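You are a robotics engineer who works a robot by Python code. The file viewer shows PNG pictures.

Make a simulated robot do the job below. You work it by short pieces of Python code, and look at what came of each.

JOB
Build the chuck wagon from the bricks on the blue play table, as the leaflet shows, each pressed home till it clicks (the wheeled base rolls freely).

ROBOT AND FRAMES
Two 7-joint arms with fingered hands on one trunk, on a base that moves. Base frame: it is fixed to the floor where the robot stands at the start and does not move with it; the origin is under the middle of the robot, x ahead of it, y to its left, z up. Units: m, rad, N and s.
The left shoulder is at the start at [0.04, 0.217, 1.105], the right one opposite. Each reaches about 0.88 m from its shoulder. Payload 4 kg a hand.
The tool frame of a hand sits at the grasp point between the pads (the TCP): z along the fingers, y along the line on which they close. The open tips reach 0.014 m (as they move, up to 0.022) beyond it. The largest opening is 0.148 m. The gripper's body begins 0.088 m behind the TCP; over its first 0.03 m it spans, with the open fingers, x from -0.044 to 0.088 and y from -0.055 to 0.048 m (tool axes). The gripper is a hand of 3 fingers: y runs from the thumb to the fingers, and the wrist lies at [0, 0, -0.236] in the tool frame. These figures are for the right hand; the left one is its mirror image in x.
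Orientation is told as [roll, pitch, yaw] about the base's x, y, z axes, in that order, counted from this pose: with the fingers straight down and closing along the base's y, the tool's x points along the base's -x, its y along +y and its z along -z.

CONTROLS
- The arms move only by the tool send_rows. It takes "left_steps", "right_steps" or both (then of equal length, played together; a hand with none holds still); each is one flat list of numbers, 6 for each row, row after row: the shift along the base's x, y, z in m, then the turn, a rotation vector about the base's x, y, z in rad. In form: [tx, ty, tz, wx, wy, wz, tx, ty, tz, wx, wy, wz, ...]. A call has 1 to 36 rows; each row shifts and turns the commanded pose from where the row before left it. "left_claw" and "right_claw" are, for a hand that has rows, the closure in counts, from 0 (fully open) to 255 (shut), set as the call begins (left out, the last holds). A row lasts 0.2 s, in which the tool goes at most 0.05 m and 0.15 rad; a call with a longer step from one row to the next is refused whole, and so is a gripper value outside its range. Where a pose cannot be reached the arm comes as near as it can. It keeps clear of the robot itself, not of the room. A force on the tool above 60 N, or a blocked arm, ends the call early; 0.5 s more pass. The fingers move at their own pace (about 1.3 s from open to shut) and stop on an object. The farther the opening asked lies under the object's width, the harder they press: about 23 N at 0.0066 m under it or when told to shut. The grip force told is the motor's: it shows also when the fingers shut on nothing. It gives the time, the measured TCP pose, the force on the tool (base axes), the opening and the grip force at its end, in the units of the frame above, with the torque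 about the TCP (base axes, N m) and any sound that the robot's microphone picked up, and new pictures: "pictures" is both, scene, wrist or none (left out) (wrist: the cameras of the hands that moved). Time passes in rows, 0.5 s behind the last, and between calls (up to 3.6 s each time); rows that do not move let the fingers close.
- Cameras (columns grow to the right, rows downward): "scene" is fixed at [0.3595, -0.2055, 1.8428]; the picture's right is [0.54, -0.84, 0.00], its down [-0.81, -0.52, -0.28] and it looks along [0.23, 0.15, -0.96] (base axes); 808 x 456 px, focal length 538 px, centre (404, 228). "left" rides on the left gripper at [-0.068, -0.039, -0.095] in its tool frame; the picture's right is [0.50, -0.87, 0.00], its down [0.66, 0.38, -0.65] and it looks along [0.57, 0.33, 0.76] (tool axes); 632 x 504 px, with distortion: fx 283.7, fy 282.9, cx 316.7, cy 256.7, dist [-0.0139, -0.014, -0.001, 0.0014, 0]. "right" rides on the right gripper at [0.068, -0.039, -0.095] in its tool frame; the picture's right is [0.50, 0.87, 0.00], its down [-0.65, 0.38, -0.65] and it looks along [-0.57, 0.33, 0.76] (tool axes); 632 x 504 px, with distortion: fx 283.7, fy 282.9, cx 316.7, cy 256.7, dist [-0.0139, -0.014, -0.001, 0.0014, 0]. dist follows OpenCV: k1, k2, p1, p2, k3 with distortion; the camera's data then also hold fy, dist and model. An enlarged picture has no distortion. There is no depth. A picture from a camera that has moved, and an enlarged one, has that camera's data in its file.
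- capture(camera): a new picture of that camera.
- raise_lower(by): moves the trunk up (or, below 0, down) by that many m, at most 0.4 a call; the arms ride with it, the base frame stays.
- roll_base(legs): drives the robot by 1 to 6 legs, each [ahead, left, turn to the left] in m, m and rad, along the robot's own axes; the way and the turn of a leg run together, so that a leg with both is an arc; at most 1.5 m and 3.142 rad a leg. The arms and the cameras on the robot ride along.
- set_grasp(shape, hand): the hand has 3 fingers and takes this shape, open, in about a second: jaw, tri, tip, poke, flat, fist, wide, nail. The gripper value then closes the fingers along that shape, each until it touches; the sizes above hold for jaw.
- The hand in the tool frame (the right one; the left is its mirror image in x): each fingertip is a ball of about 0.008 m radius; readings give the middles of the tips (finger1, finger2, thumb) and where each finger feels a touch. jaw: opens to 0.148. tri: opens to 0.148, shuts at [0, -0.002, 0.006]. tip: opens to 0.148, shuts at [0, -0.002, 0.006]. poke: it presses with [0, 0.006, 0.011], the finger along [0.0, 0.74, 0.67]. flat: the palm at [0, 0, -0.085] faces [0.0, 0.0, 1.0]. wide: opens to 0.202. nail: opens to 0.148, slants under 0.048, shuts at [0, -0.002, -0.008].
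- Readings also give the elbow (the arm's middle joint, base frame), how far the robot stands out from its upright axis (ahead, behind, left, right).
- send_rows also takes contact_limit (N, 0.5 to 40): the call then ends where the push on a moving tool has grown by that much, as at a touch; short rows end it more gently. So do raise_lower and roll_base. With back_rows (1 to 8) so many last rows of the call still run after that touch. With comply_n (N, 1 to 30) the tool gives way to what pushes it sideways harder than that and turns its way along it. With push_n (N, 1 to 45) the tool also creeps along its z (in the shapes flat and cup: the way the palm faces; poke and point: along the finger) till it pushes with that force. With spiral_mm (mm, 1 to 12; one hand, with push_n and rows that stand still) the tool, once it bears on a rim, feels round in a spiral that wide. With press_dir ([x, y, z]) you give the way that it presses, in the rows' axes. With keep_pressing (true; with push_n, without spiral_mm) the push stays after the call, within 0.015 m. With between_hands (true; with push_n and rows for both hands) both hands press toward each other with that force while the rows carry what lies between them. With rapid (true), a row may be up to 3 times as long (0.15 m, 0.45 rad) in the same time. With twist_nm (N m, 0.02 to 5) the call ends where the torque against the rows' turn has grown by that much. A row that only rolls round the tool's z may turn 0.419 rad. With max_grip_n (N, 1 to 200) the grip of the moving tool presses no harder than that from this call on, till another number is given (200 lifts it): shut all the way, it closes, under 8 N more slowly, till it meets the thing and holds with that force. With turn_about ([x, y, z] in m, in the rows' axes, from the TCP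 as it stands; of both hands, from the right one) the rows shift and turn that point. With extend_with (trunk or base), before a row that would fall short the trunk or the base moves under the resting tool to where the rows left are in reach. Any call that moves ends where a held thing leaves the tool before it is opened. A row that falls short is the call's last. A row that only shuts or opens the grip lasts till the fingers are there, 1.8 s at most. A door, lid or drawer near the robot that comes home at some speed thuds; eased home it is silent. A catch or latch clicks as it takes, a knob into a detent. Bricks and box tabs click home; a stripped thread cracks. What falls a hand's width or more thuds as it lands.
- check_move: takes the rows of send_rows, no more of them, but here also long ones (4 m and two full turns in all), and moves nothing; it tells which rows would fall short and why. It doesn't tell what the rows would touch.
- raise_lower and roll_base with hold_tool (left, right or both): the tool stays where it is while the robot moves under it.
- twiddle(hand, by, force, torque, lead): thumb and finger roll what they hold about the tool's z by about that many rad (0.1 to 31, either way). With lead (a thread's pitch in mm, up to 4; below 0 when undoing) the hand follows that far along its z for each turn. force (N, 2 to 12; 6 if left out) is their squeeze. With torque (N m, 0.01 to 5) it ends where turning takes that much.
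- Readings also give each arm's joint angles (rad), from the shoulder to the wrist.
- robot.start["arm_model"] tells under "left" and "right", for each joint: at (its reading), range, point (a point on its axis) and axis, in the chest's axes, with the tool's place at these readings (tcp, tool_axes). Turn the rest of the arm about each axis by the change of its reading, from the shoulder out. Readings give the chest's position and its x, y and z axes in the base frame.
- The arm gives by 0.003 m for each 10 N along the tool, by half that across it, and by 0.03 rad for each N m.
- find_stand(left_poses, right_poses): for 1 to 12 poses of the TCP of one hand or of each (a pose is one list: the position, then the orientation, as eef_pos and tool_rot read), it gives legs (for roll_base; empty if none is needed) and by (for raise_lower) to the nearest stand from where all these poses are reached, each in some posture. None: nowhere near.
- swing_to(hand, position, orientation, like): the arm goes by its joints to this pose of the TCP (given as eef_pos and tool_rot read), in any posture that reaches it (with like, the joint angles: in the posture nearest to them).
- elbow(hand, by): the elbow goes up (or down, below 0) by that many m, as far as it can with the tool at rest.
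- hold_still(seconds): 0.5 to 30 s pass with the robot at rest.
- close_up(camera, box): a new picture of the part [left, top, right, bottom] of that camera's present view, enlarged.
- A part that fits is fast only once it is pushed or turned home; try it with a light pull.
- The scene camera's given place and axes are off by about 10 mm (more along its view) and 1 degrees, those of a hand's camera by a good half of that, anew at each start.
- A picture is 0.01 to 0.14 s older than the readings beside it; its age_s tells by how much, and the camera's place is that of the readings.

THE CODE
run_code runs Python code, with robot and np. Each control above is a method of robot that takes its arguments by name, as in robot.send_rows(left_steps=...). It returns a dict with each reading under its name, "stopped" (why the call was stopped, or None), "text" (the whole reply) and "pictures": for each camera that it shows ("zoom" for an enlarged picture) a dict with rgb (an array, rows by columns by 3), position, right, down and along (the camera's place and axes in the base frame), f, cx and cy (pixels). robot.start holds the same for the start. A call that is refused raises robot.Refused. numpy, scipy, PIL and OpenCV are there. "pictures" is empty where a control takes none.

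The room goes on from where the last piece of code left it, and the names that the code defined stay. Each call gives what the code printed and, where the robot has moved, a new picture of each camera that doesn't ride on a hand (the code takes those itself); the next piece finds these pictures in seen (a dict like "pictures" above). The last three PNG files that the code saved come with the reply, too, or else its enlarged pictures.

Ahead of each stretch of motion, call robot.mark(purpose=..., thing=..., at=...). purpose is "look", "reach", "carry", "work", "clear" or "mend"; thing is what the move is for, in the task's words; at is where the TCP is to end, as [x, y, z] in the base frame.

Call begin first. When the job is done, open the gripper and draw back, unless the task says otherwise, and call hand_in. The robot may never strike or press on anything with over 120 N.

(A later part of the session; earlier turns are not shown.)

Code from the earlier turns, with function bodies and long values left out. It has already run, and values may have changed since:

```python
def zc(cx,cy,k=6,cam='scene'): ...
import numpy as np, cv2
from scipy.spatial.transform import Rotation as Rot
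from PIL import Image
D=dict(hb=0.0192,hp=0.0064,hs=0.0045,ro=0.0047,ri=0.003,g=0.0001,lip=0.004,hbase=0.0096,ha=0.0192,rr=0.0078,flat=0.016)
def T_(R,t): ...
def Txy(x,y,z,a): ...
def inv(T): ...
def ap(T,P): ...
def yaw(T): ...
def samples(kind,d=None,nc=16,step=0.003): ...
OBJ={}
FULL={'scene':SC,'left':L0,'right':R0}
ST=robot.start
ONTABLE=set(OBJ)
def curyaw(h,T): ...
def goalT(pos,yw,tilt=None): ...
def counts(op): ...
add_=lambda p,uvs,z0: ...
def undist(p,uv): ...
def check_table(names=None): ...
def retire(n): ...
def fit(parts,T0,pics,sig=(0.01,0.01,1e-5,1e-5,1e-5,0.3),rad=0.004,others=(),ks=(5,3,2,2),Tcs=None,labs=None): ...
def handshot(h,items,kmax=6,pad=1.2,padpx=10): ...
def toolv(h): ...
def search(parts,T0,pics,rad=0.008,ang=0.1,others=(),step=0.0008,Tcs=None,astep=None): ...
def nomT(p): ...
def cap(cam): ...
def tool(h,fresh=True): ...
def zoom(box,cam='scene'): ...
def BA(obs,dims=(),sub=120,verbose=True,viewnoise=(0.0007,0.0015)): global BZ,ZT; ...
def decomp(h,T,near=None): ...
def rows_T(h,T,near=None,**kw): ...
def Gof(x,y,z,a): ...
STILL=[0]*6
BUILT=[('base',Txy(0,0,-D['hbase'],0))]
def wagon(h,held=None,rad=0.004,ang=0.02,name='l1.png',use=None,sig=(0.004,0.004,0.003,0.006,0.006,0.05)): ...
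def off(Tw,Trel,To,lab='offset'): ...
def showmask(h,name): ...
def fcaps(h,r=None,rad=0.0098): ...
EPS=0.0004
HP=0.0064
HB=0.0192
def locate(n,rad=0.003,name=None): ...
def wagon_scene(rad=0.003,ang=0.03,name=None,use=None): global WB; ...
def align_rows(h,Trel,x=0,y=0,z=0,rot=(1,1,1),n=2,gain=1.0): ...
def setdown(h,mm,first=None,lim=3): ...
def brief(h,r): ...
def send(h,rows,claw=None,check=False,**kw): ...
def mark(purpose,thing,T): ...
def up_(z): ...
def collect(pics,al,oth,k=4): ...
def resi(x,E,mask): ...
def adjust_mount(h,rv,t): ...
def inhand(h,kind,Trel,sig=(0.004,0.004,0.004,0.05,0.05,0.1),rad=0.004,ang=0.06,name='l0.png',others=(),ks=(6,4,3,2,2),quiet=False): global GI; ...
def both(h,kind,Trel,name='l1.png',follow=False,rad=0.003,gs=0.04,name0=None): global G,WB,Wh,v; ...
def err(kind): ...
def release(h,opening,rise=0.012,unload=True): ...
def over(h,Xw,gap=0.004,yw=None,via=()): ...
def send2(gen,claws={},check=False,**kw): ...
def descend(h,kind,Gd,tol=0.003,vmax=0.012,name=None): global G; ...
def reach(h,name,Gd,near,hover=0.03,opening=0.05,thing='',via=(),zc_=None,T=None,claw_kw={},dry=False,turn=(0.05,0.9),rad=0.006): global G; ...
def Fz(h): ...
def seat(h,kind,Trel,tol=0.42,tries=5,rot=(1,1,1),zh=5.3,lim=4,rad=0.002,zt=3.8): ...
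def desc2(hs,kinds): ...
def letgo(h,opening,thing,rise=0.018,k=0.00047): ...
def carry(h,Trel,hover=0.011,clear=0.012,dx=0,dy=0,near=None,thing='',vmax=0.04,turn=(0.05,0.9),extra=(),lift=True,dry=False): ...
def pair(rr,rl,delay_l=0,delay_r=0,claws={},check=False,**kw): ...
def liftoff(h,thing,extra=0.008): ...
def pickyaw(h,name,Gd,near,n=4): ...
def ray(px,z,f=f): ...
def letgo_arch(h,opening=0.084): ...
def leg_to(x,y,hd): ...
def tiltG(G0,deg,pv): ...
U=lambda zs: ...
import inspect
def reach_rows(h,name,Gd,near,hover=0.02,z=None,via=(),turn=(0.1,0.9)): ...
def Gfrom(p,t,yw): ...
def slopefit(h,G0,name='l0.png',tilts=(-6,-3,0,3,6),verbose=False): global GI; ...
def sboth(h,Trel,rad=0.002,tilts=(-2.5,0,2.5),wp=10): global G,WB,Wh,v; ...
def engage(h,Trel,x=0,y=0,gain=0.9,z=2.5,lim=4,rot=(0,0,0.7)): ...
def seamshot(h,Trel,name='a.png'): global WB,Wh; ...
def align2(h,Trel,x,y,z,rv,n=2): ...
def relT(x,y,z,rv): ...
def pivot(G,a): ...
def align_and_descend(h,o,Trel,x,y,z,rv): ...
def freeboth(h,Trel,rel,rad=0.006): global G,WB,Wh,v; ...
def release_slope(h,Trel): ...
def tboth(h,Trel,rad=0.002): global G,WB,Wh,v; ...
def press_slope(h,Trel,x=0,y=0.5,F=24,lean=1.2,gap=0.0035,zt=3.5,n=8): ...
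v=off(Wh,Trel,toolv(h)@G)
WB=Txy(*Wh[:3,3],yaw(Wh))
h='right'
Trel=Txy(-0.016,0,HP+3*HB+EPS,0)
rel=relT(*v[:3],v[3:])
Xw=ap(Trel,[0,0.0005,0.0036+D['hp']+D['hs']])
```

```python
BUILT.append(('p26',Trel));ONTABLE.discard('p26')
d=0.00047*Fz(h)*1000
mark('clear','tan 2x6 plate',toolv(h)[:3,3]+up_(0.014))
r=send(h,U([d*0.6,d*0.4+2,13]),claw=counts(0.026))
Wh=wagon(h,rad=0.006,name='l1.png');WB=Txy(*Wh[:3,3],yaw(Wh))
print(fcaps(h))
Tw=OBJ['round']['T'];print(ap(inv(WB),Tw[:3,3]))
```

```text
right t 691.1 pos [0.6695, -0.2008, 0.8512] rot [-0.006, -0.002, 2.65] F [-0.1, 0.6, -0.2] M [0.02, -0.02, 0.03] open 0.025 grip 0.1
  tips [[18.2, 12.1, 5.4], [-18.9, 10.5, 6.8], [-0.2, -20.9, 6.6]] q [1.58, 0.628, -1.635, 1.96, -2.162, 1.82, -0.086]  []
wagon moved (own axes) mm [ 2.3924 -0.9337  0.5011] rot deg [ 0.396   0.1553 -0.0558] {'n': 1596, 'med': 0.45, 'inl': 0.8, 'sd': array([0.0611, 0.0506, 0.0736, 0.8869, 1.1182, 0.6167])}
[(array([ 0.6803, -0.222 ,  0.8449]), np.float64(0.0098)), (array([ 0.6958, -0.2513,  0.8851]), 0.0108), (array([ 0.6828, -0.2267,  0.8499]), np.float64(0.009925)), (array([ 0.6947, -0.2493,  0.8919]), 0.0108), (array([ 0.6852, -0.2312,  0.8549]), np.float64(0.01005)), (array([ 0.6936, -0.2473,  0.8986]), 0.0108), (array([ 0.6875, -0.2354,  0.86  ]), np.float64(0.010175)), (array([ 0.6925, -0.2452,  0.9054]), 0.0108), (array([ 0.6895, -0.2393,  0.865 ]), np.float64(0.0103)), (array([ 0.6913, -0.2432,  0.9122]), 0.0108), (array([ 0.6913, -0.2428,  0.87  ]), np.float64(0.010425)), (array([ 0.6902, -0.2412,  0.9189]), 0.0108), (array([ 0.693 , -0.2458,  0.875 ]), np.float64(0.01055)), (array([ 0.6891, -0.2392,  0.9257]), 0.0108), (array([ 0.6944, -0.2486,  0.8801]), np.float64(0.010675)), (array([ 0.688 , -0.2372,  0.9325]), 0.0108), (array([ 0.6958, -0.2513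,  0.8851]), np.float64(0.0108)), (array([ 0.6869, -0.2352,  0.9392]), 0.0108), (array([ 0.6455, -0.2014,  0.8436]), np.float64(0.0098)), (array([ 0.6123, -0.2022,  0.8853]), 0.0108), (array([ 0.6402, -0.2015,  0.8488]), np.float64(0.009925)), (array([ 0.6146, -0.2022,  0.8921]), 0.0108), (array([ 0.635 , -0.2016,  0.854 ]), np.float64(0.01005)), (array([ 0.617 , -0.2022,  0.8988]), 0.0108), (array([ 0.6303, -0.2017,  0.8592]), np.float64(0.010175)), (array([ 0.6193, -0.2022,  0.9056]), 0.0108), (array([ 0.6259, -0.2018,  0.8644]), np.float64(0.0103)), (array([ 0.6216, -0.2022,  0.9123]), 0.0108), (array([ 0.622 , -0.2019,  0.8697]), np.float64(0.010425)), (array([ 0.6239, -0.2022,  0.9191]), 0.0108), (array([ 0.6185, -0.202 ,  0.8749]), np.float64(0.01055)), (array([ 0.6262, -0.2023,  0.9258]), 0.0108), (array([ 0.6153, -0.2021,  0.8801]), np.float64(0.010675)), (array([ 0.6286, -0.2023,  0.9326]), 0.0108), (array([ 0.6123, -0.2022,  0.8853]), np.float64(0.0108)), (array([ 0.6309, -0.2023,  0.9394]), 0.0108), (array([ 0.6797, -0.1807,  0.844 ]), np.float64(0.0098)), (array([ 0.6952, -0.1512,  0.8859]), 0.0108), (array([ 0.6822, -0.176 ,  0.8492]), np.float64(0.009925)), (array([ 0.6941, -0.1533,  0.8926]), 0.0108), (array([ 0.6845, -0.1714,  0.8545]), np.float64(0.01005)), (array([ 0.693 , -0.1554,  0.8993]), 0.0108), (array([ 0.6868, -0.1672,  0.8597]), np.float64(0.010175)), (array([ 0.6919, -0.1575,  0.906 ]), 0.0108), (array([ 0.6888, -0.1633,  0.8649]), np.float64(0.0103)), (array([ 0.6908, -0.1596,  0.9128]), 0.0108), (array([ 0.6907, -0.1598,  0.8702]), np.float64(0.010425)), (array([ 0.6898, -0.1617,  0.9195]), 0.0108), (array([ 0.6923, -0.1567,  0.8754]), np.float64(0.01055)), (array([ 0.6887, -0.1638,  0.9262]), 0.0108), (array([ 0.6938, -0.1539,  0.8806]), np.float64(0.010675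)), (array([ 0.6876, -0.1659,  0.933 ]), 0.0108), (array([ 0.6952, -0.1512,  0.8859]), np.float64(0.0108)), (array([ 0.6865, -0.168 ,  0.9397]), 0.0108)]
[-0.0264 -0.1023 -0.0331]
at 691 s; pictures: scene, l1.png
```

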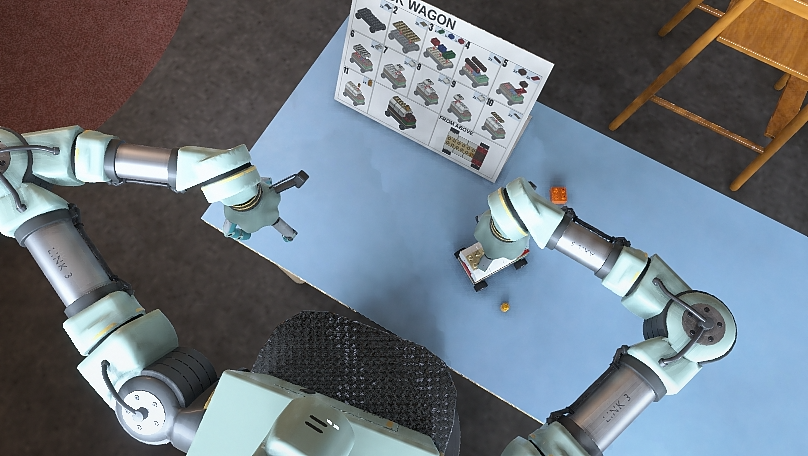

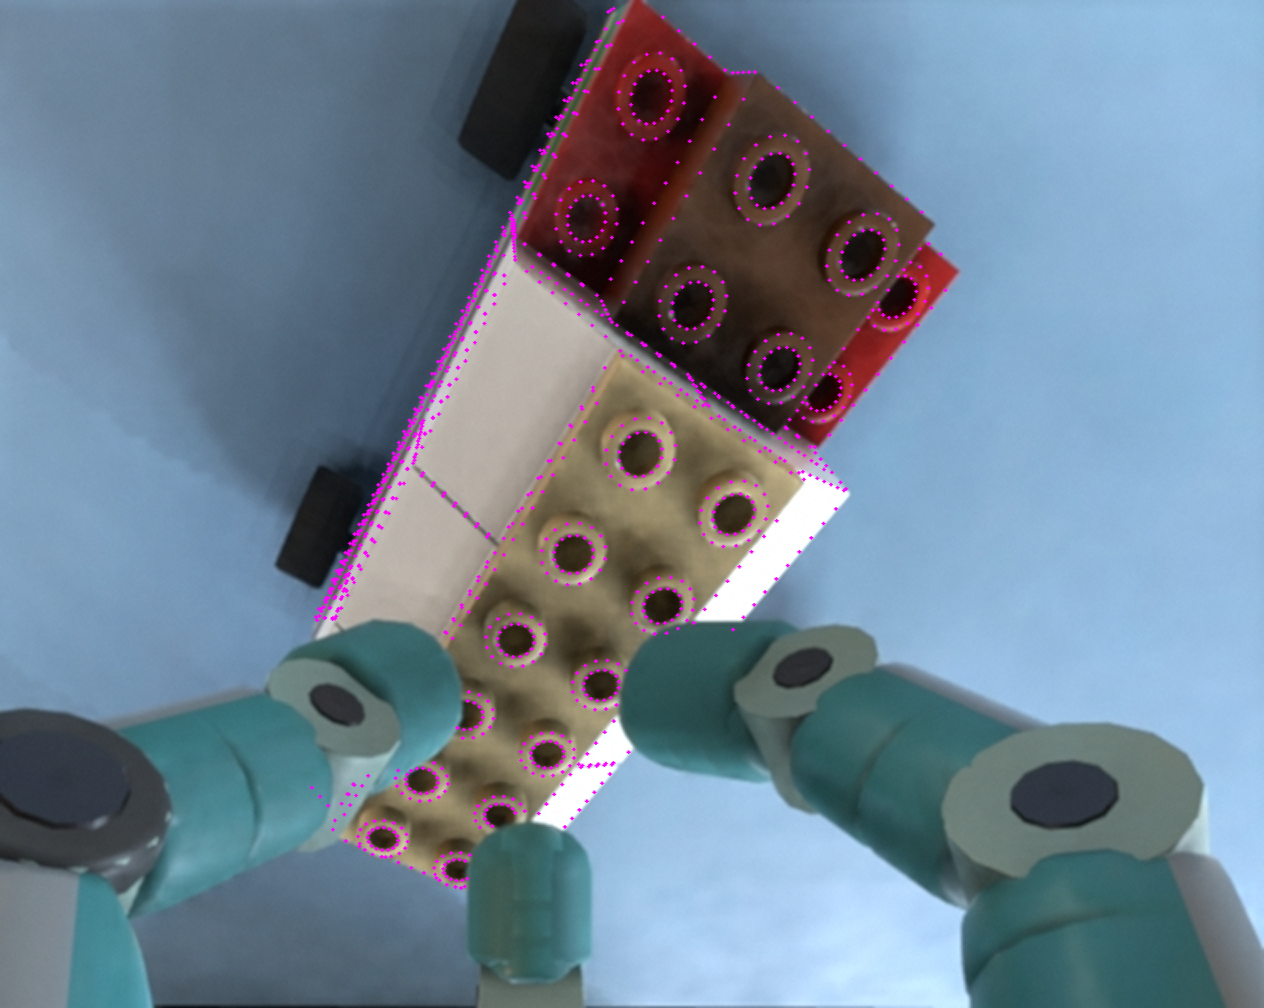

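```python
GR=Gof(0,0,18.5,180)
Tw=Txy(*OBJ['round']['T'][:3,3],np.radians(92));Tg=Tw@inv(GR);Th=Tg.copy();Th[2,3]+=0.03;T0=toolv(h)
rows=rows_T(h,Th,near=np.radians(92),via=[np.r_[Th[:2,3]+[0.004,0.006],0.856]],turn=(0.0,0.7),blend=0.04)
P=T0[:3,3]+np.cumsum(rows[:,:3],0);Y=np.degrees(curyaw(h,T0)+np.cumsum(rows[:,5]))
# clearance of the finger capsules from the wagon along the way
cs=np.array([ap(inv(T0),c) for c,_ in fcaps(h)]);Tc=T0.copy()
for row,y_ in zip(rows,Y):
    Tc=T_(Rot.from_rotvec(row[3:]).as_matrix()@Tc[:3,:3],Tc[:3,3]+row[:3]);q=ap(inv(WB)@Tc,cs)
    dd=np.linalg.norm(np.maximum(np.abs(q-[0,0,0.02])-[0.064,0.032,0.056],0),axis=1).min()-0.011
    print(Tc[:3,3].round(3),round(y_),round(dd,3))
assert send(h,rows,check=True)
```

```text
[ 0.665 -0.207  0.852] 148 0.005
[ 0.659 -0.216  0.852] 143 0.006
[ 0.653 -0.225  0.853] 137 0.006
[ 0.645 -0.236  0.853] 131 0.007
[ 0.638 -0.247  0.854] 124 0.008
[ 0.63  -0.259  0.853] 117 0.015
[ 0.622 -0.27   0.847] 109 0.024
[ 0.616 -0.278  0.836] 102 0.029
[ 0.614 -0.282  0.823] 94 0.031
[ 0.613 -0.283  0.809] 92 0.03
[ 0.612 -0.284  0.796] 92 0.028
[ 0.612 -0.285  0.785] 92 0.029
[ 0.612 -0.285  0.775] 92 0.03
[ 0.611 -0.286  0.767] 92 0.031
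at 691 s; pictures: scene
```

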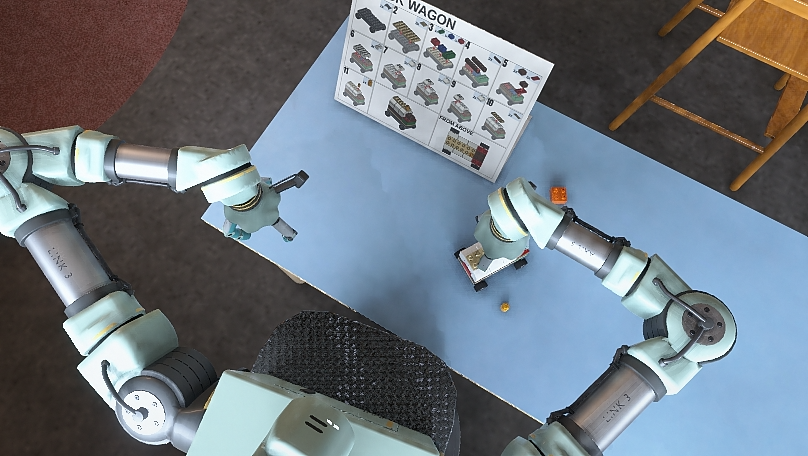

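```python
mark('reach','orange round brick',Tg)
r=send(h,rows,claw=counts(0.031))
G=inhand(h,'round',inv(toolv(h))@Tw,rad=0.006,name='l0.png',sig=(0.004,0.004,0.001,0.003,0.003,0.1))
Image.fromarray(FULL[h]['rgb']).save('a.png')
```

```text
right t 694.7 pos [0.6122, -0.2856, 0.7675] rot [0.002, -0.004, 1.605] F [-0.2, 0.2, 0.7] M [-0.01, -0.01, 0.0] open 0.0288 grip 0.0
  tips [[19.7, 11.4, 6.2], [-20.2, 11.9, 5.9], [0.7, -23.4, 5.5]] q [1.258, 0.874, -1.543, 2.222, -2.442, 1.84, 0.97]  []
in hand: pos mm [-1.5  0.3 48.3] tilt deg [-0.19  0.09] yaw 179.93 88 0.29 0.75
at 695 s; pictures: scene, l0.png, a.png
```

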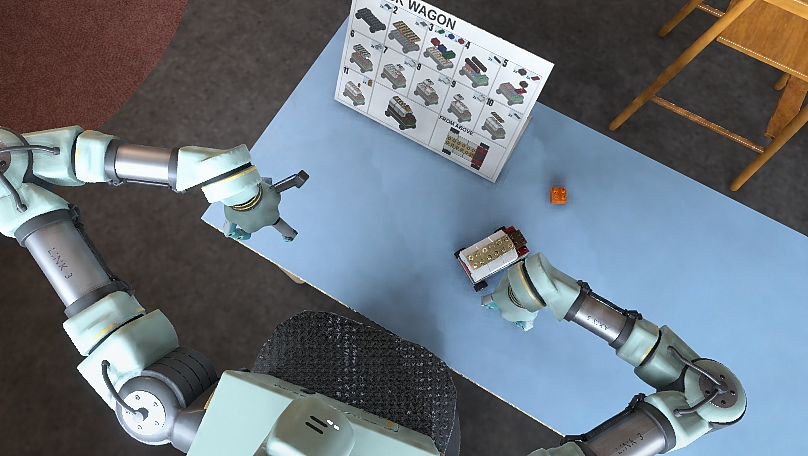

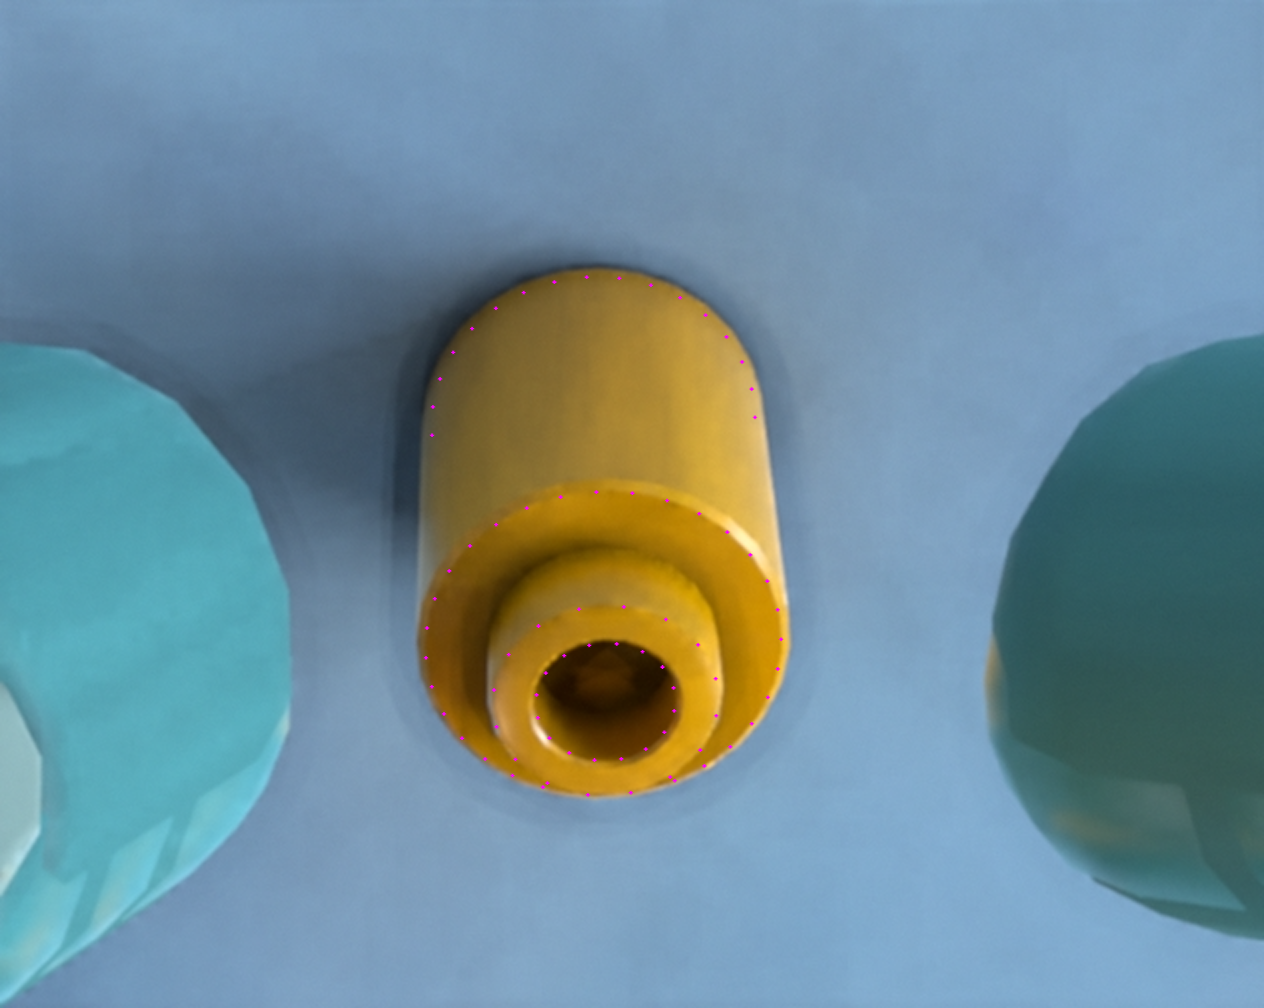

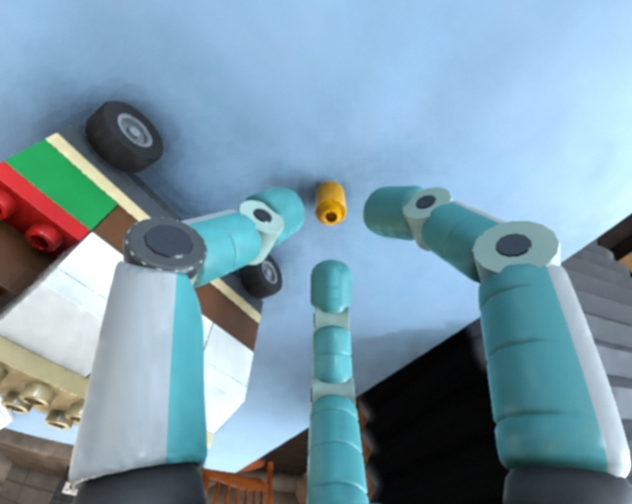

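```python
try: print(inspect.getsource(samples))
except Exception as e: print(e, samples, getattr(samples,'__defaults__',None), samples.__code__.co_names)
s0=samples('round')[0];print(np.unique(np.hypot(s0[:,0],s0[:,1]).round(5)))
D['rr']=0.0078
s0=samples('round')[0];print(np.unique(np.hypot(s0[:,0],s0[:,1]).round(5)))
G=inhand(h,'round',G,rad=0,name='l0.png',sig=(0.004,0.004,0.001,0.003,0.003,0.1))
# side view of the seams
p=zc(130,270,2.2,'right');Image.fromarray(p['rgb']).resize((1264,1008),Image.LANCZOS).save('a.png')
```

```text
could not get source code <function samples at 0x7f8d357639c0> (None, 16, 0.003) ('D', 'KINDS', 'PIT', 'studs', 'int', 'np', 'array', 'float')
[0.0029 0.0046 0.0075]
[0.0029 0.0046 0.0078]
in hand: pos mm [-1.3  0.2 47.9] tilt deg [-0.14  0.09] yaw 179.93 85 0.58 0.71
at 695 s; pictures: l0.png, a.png
```

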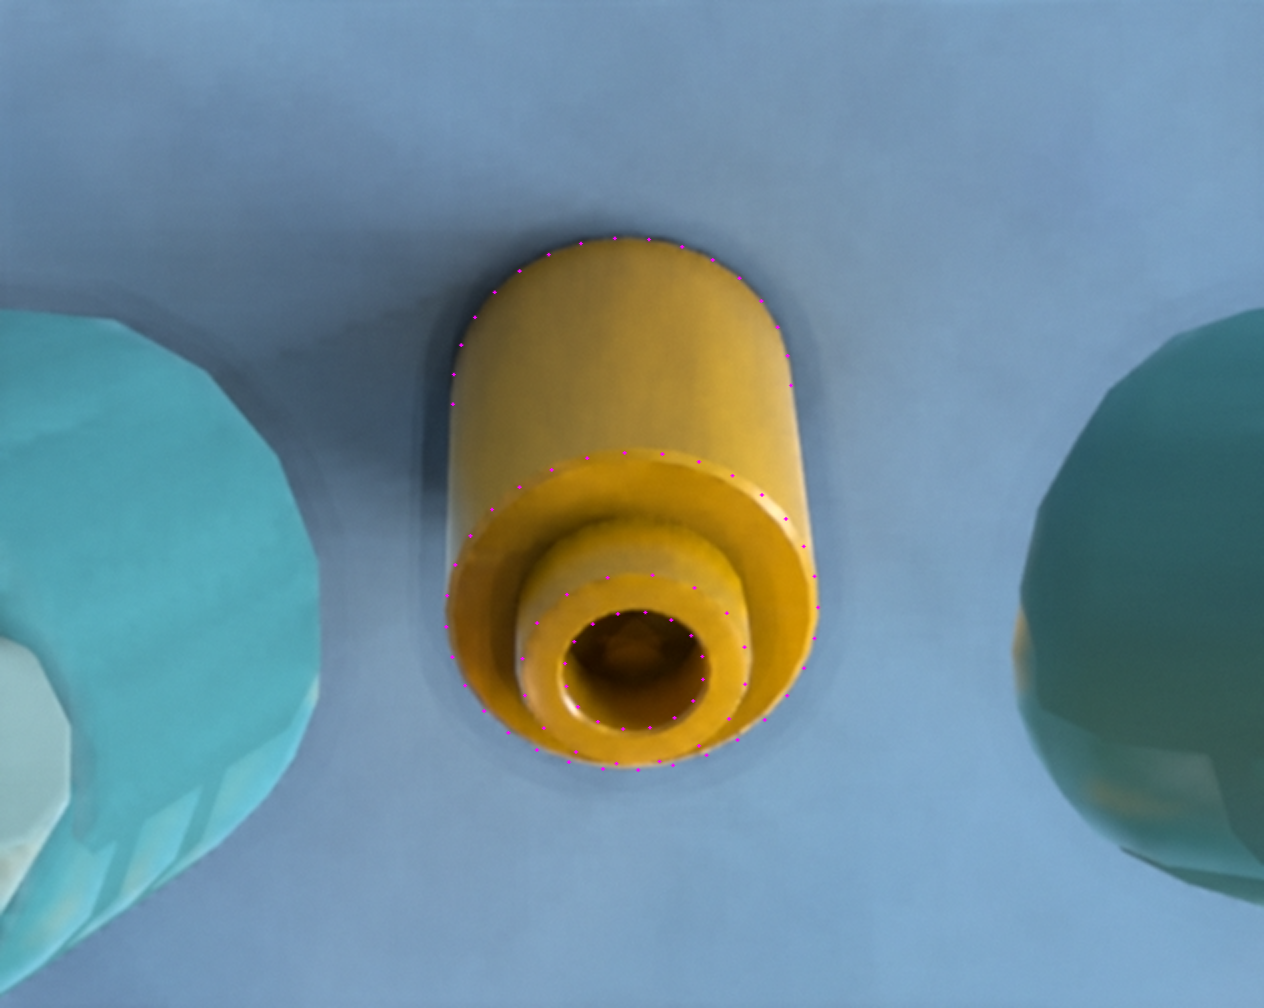

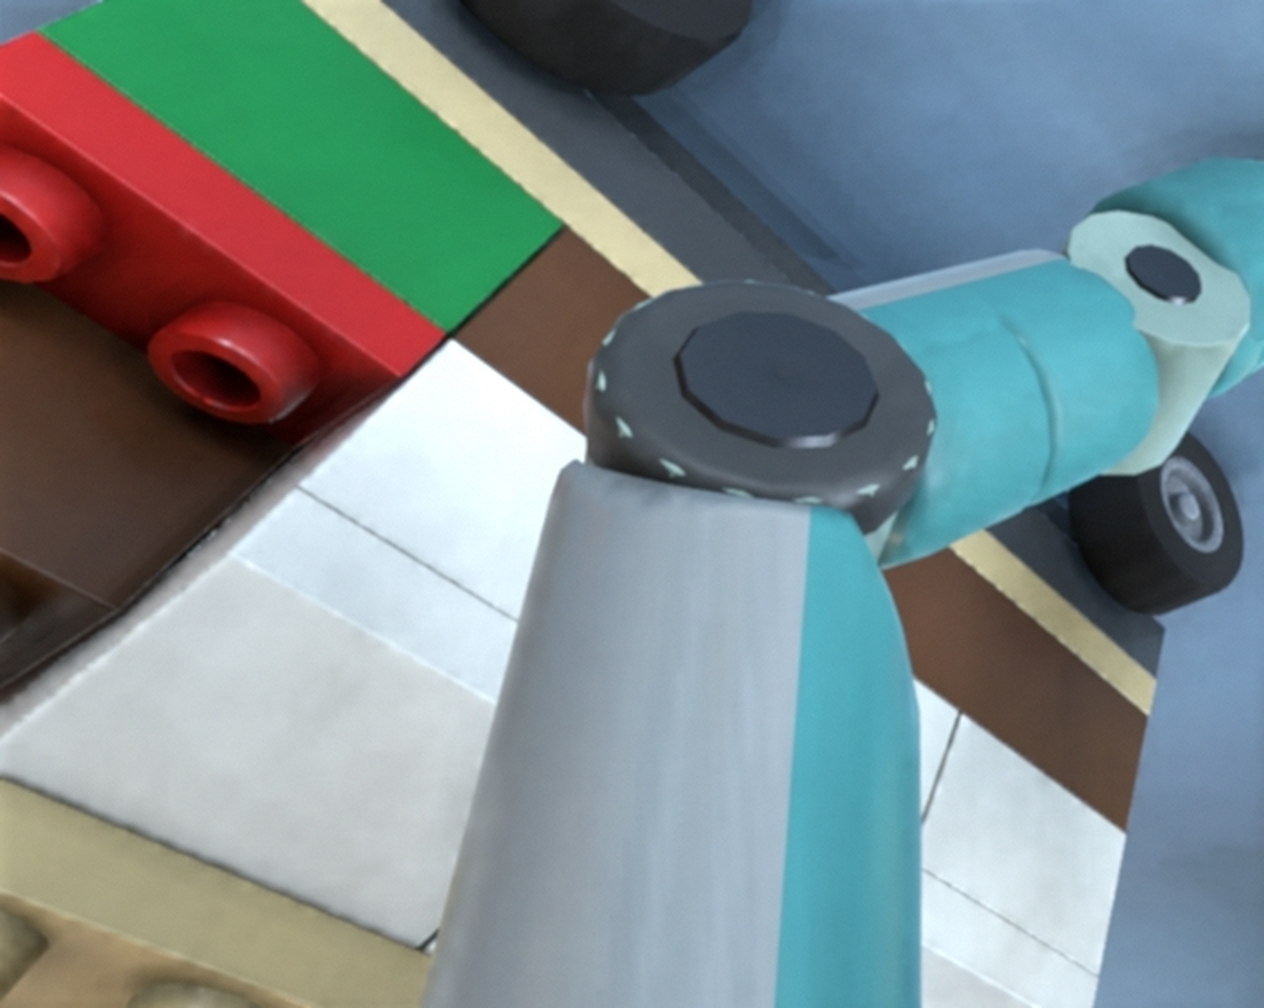

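```python
D['rr']=0.0077
Tp=toolv(h)@G;Tp=Txy(*Tp[:3,3],yaw(Tp))
r=send(h,rows_T(h,Tp@inv(GR),vmax=0.012))
G=inhand(h,'round',inv(toolv(h))@Tp,rad=0.002,name='a.png',sig=(0.004,0.004,0.001,0.003,0.003,0.1))
assert np.linalg.norm(G[:3,3]-GR[:3,3])<0.0025
r=send(h,[STILL],claw=counts(0.003),max_grip_n=8)
G=inhand(h,'round',G,rad=0.002,name='l0.png',sig=(0.004,0.004,0.001,0.02,0.02,0.1))
```

```text
right t 695.9 pos [0.6119, -0.2839, 0.7381] rot [0.0, 0.006, 1.605] F [0.5, -1.0, 0.8] M [0.03, 0.02, -0.01] open 0.0288 grip 0.0
  tips [[19.7, 11.4, 6.2], [-20.2, 11.9, 5.9], [0.7, -23.4, 5.5]] q [1.201, 0.853, -1.571, 2.185, -2.498, 1.799, 0.986]  []
in hand: pos mm [ 1.  -0.5 17.9] tilt deg [ 0.38 -0.09] yaw -177.04 86 0.58 0.71
right t 697.3 pos [0.6117, -0.2842, 0.7353] rot [0.0, 0.006, 1.605] F [-0.2, -0.1, -0.5] M [0.0, -0.01, 0.0] open 0.0113 grip 7.9
  tips [[11.8, 6.7, 6.7], [-12.0, 6.9, 5.8], [-0.3, -13.6, 5.3]] q [1.199, 0.853, -1.571, 2.185, -2.499, 1.798, 0.986]  ['right_touch: [[0.0067, 0.0038, 0.006], [-0.007, 0.0036, 0.006], [-0.0001, -0.0067, 0.0057]]']
in hand: pos mm [ 0.2  0.6 15.8] tilt deg [-0.59  0.49] yaw -175.54 74 0.53 0.76
at 697 s; pictures: scene, a.png, l0.png
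```

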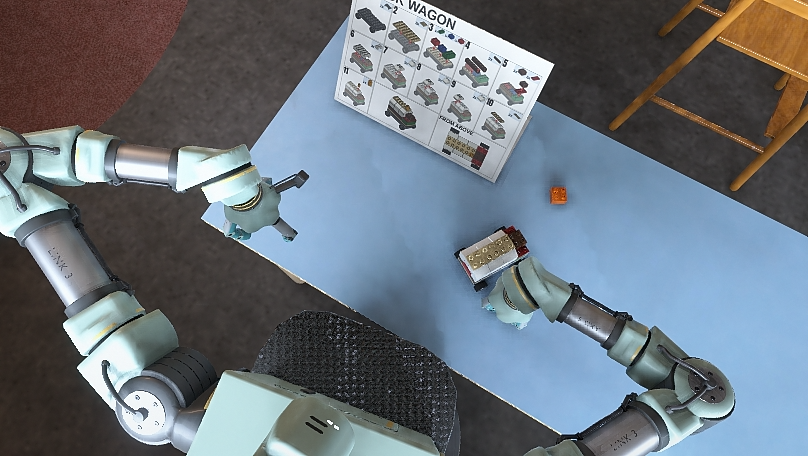

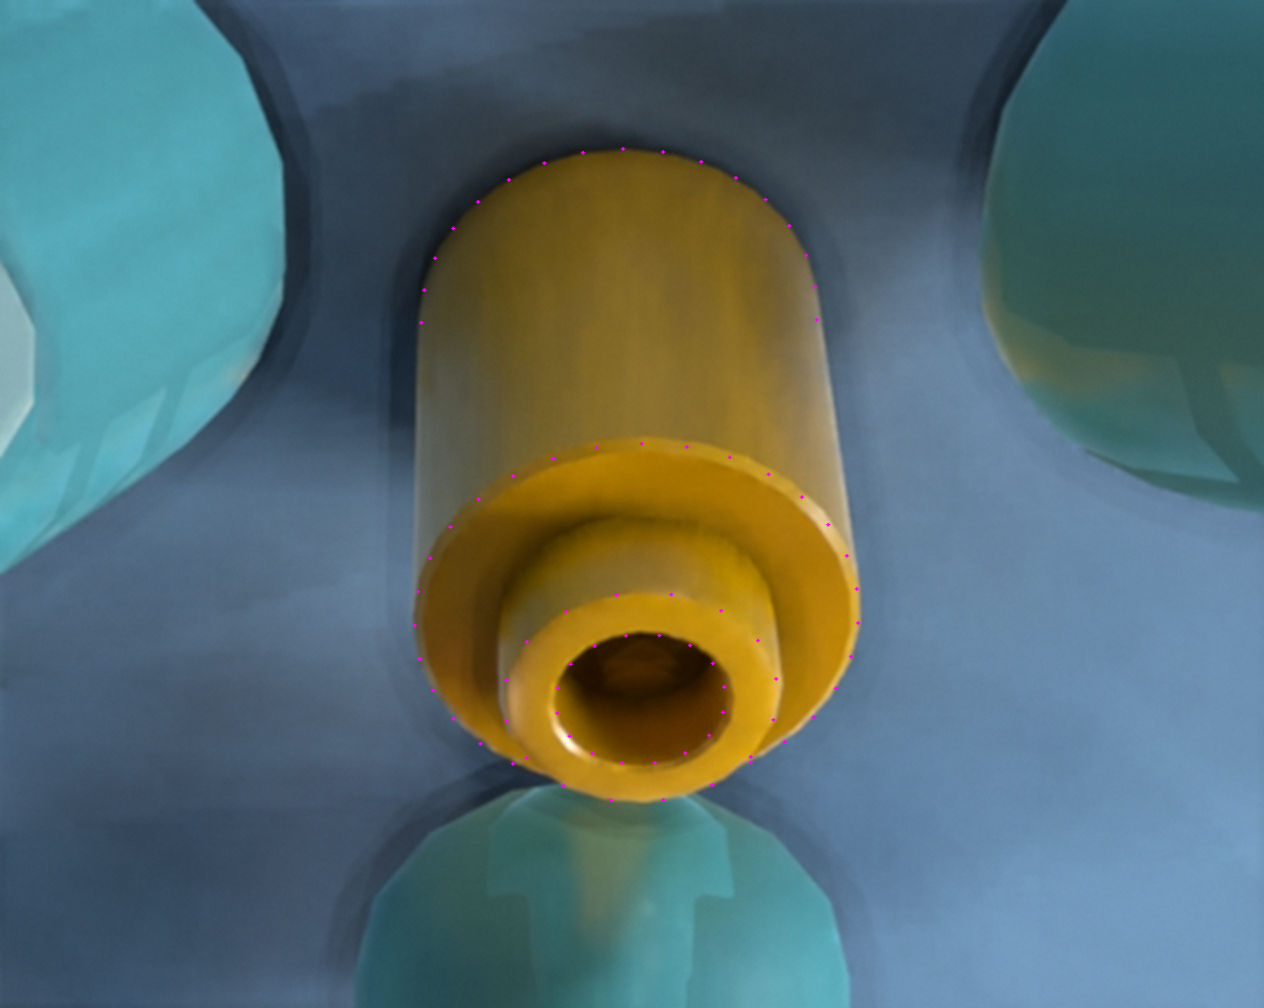

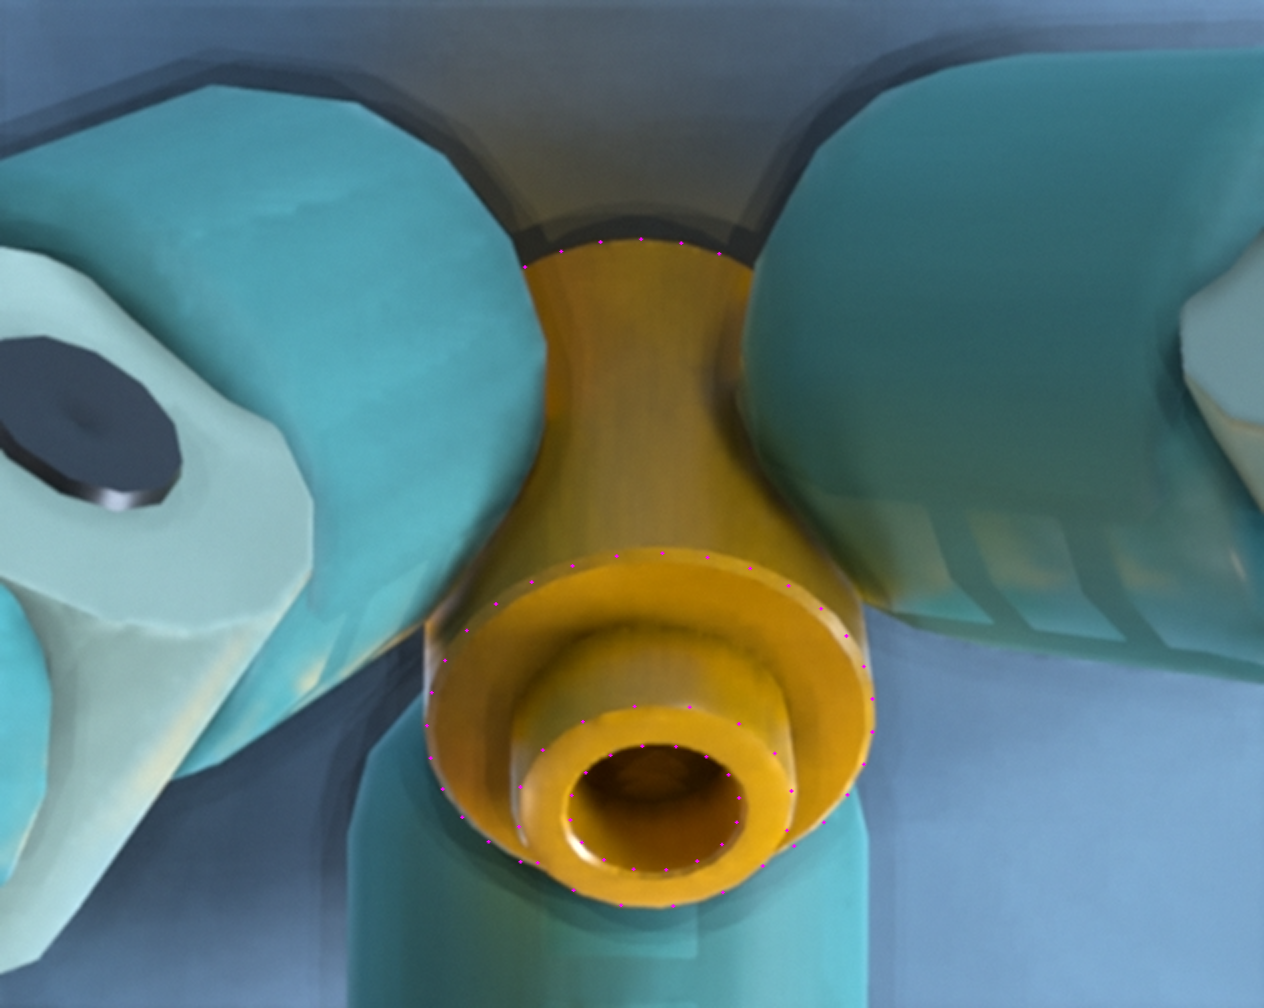

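```python
G=Gof(0.0,0.65,16.1,180);Trel=Txy(0.024,-0.008,2*HP+3*HB+EPS,np.radians(105))
r=carry(h,Trel,hover=0.011,near=np.radians(77),thing='orange round brick',vmax=0.035,turn=(0.4,0.95))
def rboth(rad=0.002,gs=0.02,sp=0.001):
    global G,Wh,WB,v
    G=inhand(h,'round',G,rad=0,name='l0.png',sig=(sp,sp,sp,gs,gs,0.1),ks=(6,4,3,2,2),others=[(k,WB@T) for k,T in BUILT[-3:]])
    Wh=wagon(h,('round',G),rad=rad,name='l1.png',sig=(0.004,0.004,0.003,0.004,0.004,0.05));WB=Txy(*Wh[:3,3],yaw(Wh))
    v=off(Wh,Trel,toolv(h)@G)
rboth(0.005)
```

```text
goal (array([ 0.7007, -0.2266,  0.8498]), np.float64(1.3420297578098546), array([0., 0., 0.])) 7
right t 699.3 pos [0.7011, -0.2264, 0.851] rot [0.002, -0.002, 1.343] F [0.3, -0.7, -0.6] M [0.03, 0.0, 0.0] open 0.0113 grip 8.0
  tips [[11.8, 6.7, 6.7], [-12.0, 6.9, 5.8], [-0.3, -13.6, 5.3]] q [1.456, 0.675, -1.454, 1.871, -2.311, 2.007, 0.986]  ['right_touch: [[0.0066, 0.0032, 0.0058], [-0.0069, 0.0038, 0.0051], [0.0005, -0.007, 0.0051]]']
in hand: pos mm [ 0.4  0.5 15.6] tilt deg [-0.4   0.34] yaw -180.0 77 0.57 0.68
wagon moved (own axes) mm [ 1.2341 -0.1649 -0.5233] rot deg [ 0.2648 -0.0344  0.1053] {'n': 1350, 'med': 0.47, 'inl': 0.88, 'sd': array([0.0487, 0.0458, 0.0645, 0.8552, 0.8872, 0.6025])}
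offset mm [ 0.37  0.74 13.66] deg [-0.12  0.62 -0.09]
at 699 s; pictures: scene, l0.png, l1.png
```

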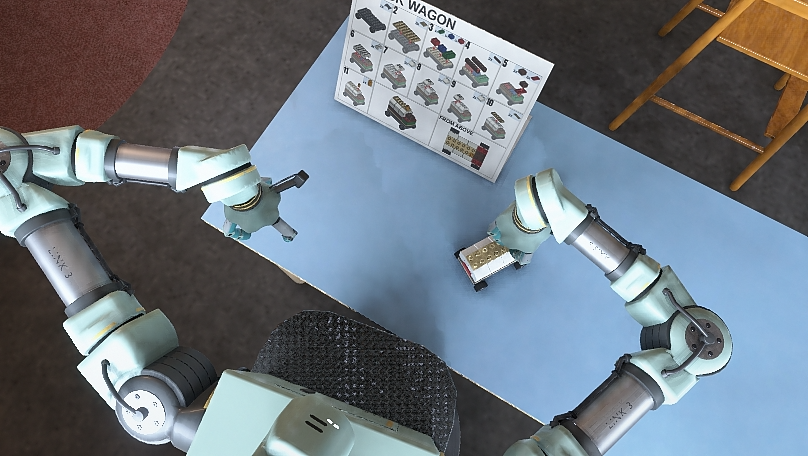

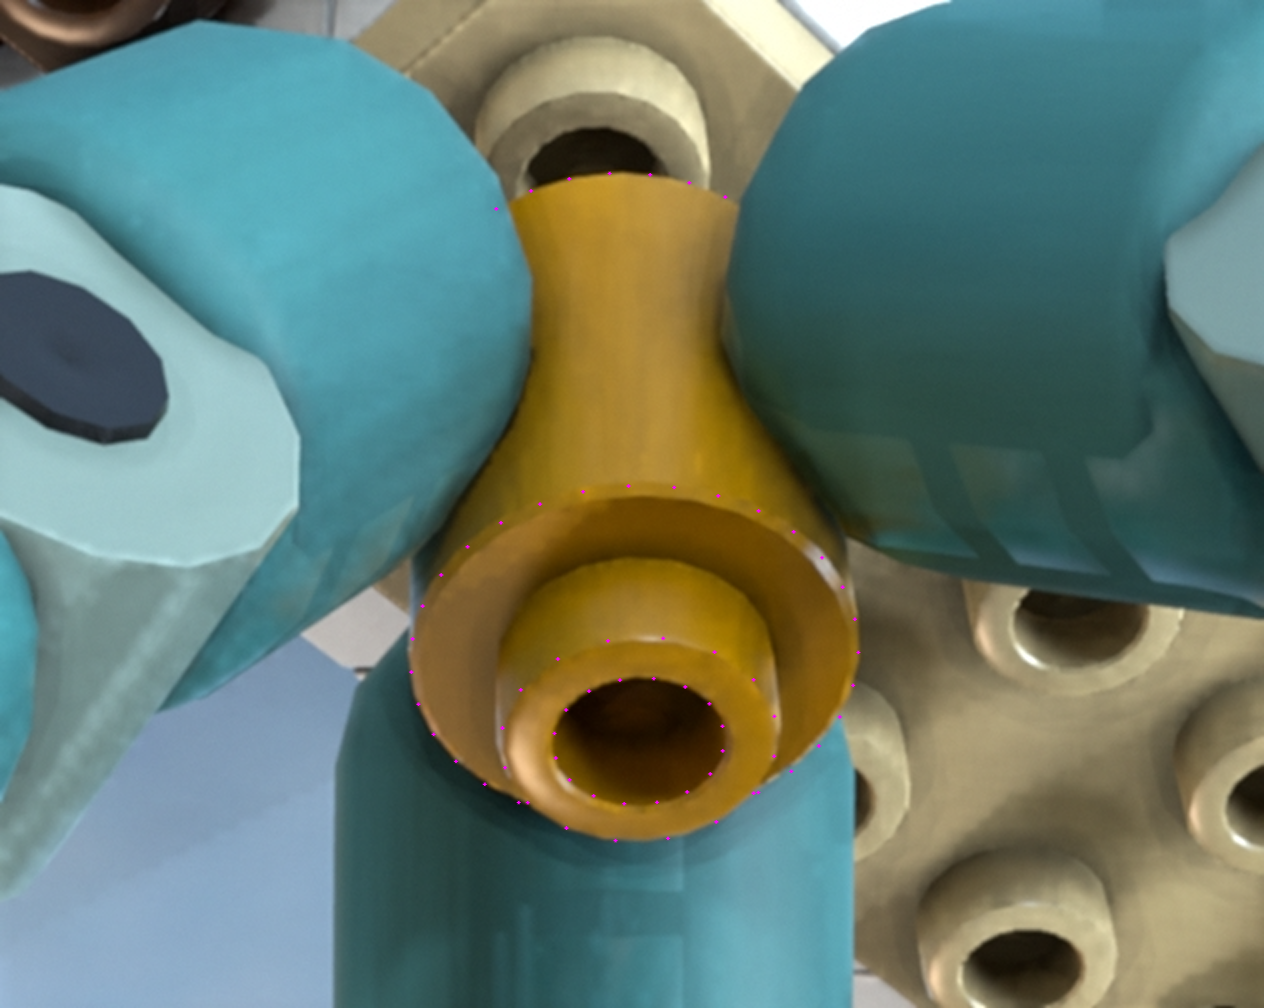

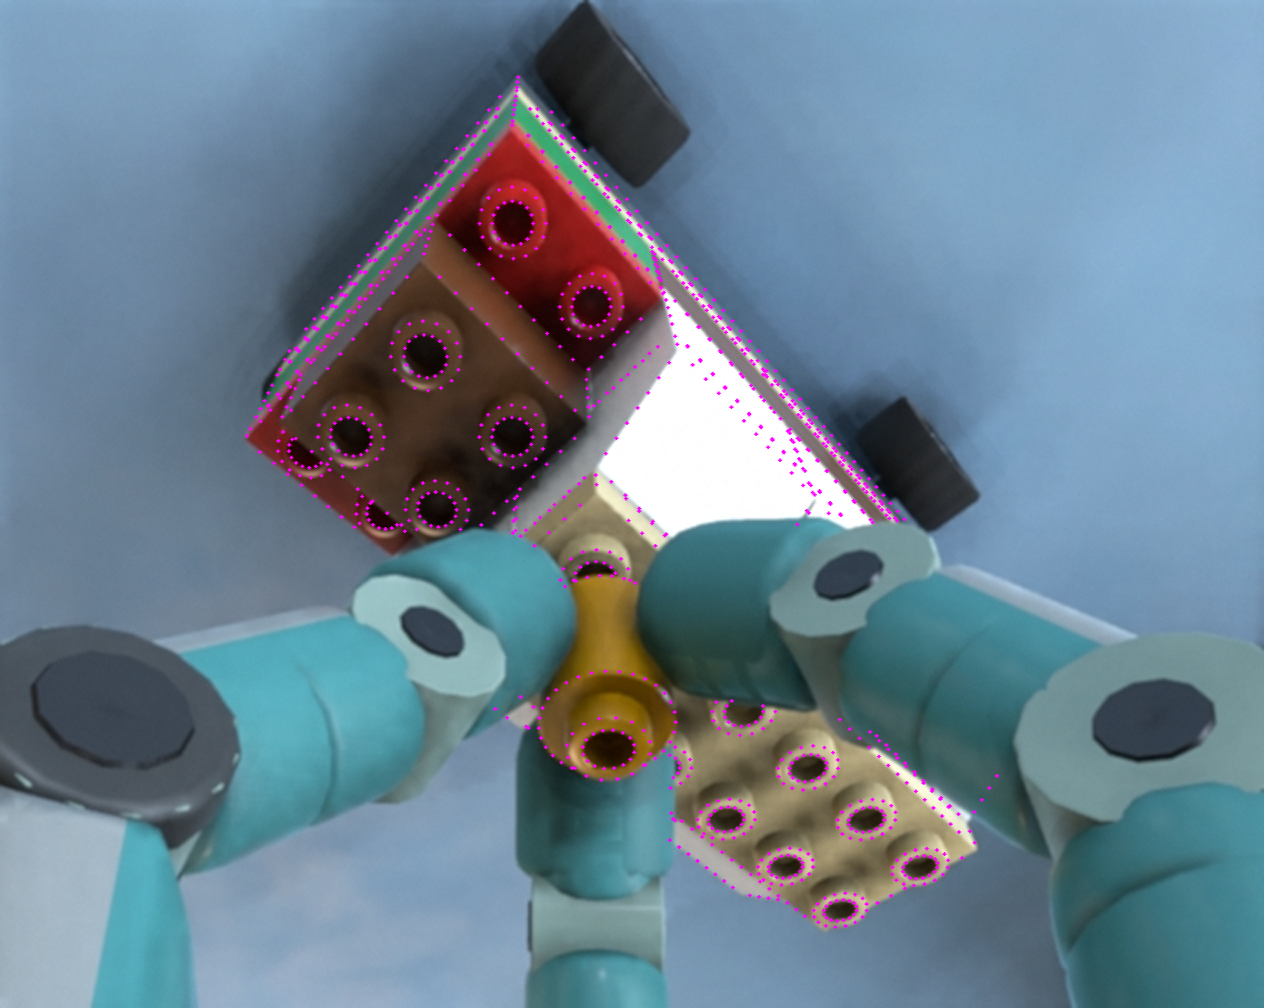

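```python
LOS=np.array([-0.57,0.33,0.76])
def rfix():
    global G,v
    G=G.copy();G[:3,3]+=LOS*0.00035;v=off(Wh,Trel,toolv(h)@G)
rfix()
r=send(h,align_rows(h,Trel,0,0,5.6,rot=(0.5,0.5,0),n=3))
rboth();rfix()
```

```text
offset mm [ 0.57  0.86 13.4 ] deg [-0.12  0.62 -0.09]
right t 700.3 pos [0.7027, -0.2274, 0.8442] rot [0.002, -0.003, 1.341] F [-0.7, -0.9, -0.2] M [0.02, 0.0, 0.01] open 0.0113 grip 8.2
  tips [[11.8, 6.7, 6.7], [-12.0, 6.9, 5.8], [-0.3, -13.6, 5.3]] q [1.436, 0.679, -1.456, 1.869, -2.32, 1.991, 0.99]  ['right_touch: [[0.0061, 0.0044, 0.0058], [-0.0067, 0.0042, 0.0054], [-0.0001, -0.0071, 0.005]]']
in hand: pos mm [ 0.3  0.5 15.7] tilt deg [-0.48  0.57] yaw -180.0 74 0.54 0.74
wagon moved (own axes) mm [-0.8748  0.1437  0.9074] rot deg [0.1894 0.0623 0.0198] {'n': 1308, 'med': 0.44, 'inl': 0.88, 'sd': array([0.0449, 0.0441, 0.0565, 0.825 , 0.8157, 0.6028])}
offset mm [-1.02 -0.79  4.87] deg [-0.45  0.6  -0.21]
offset mm [-0.82 -0.67  4.61] deg [-0.45  0.6  -0.21]
at 700 s; pictures: scene, l0.png, l1.png
```

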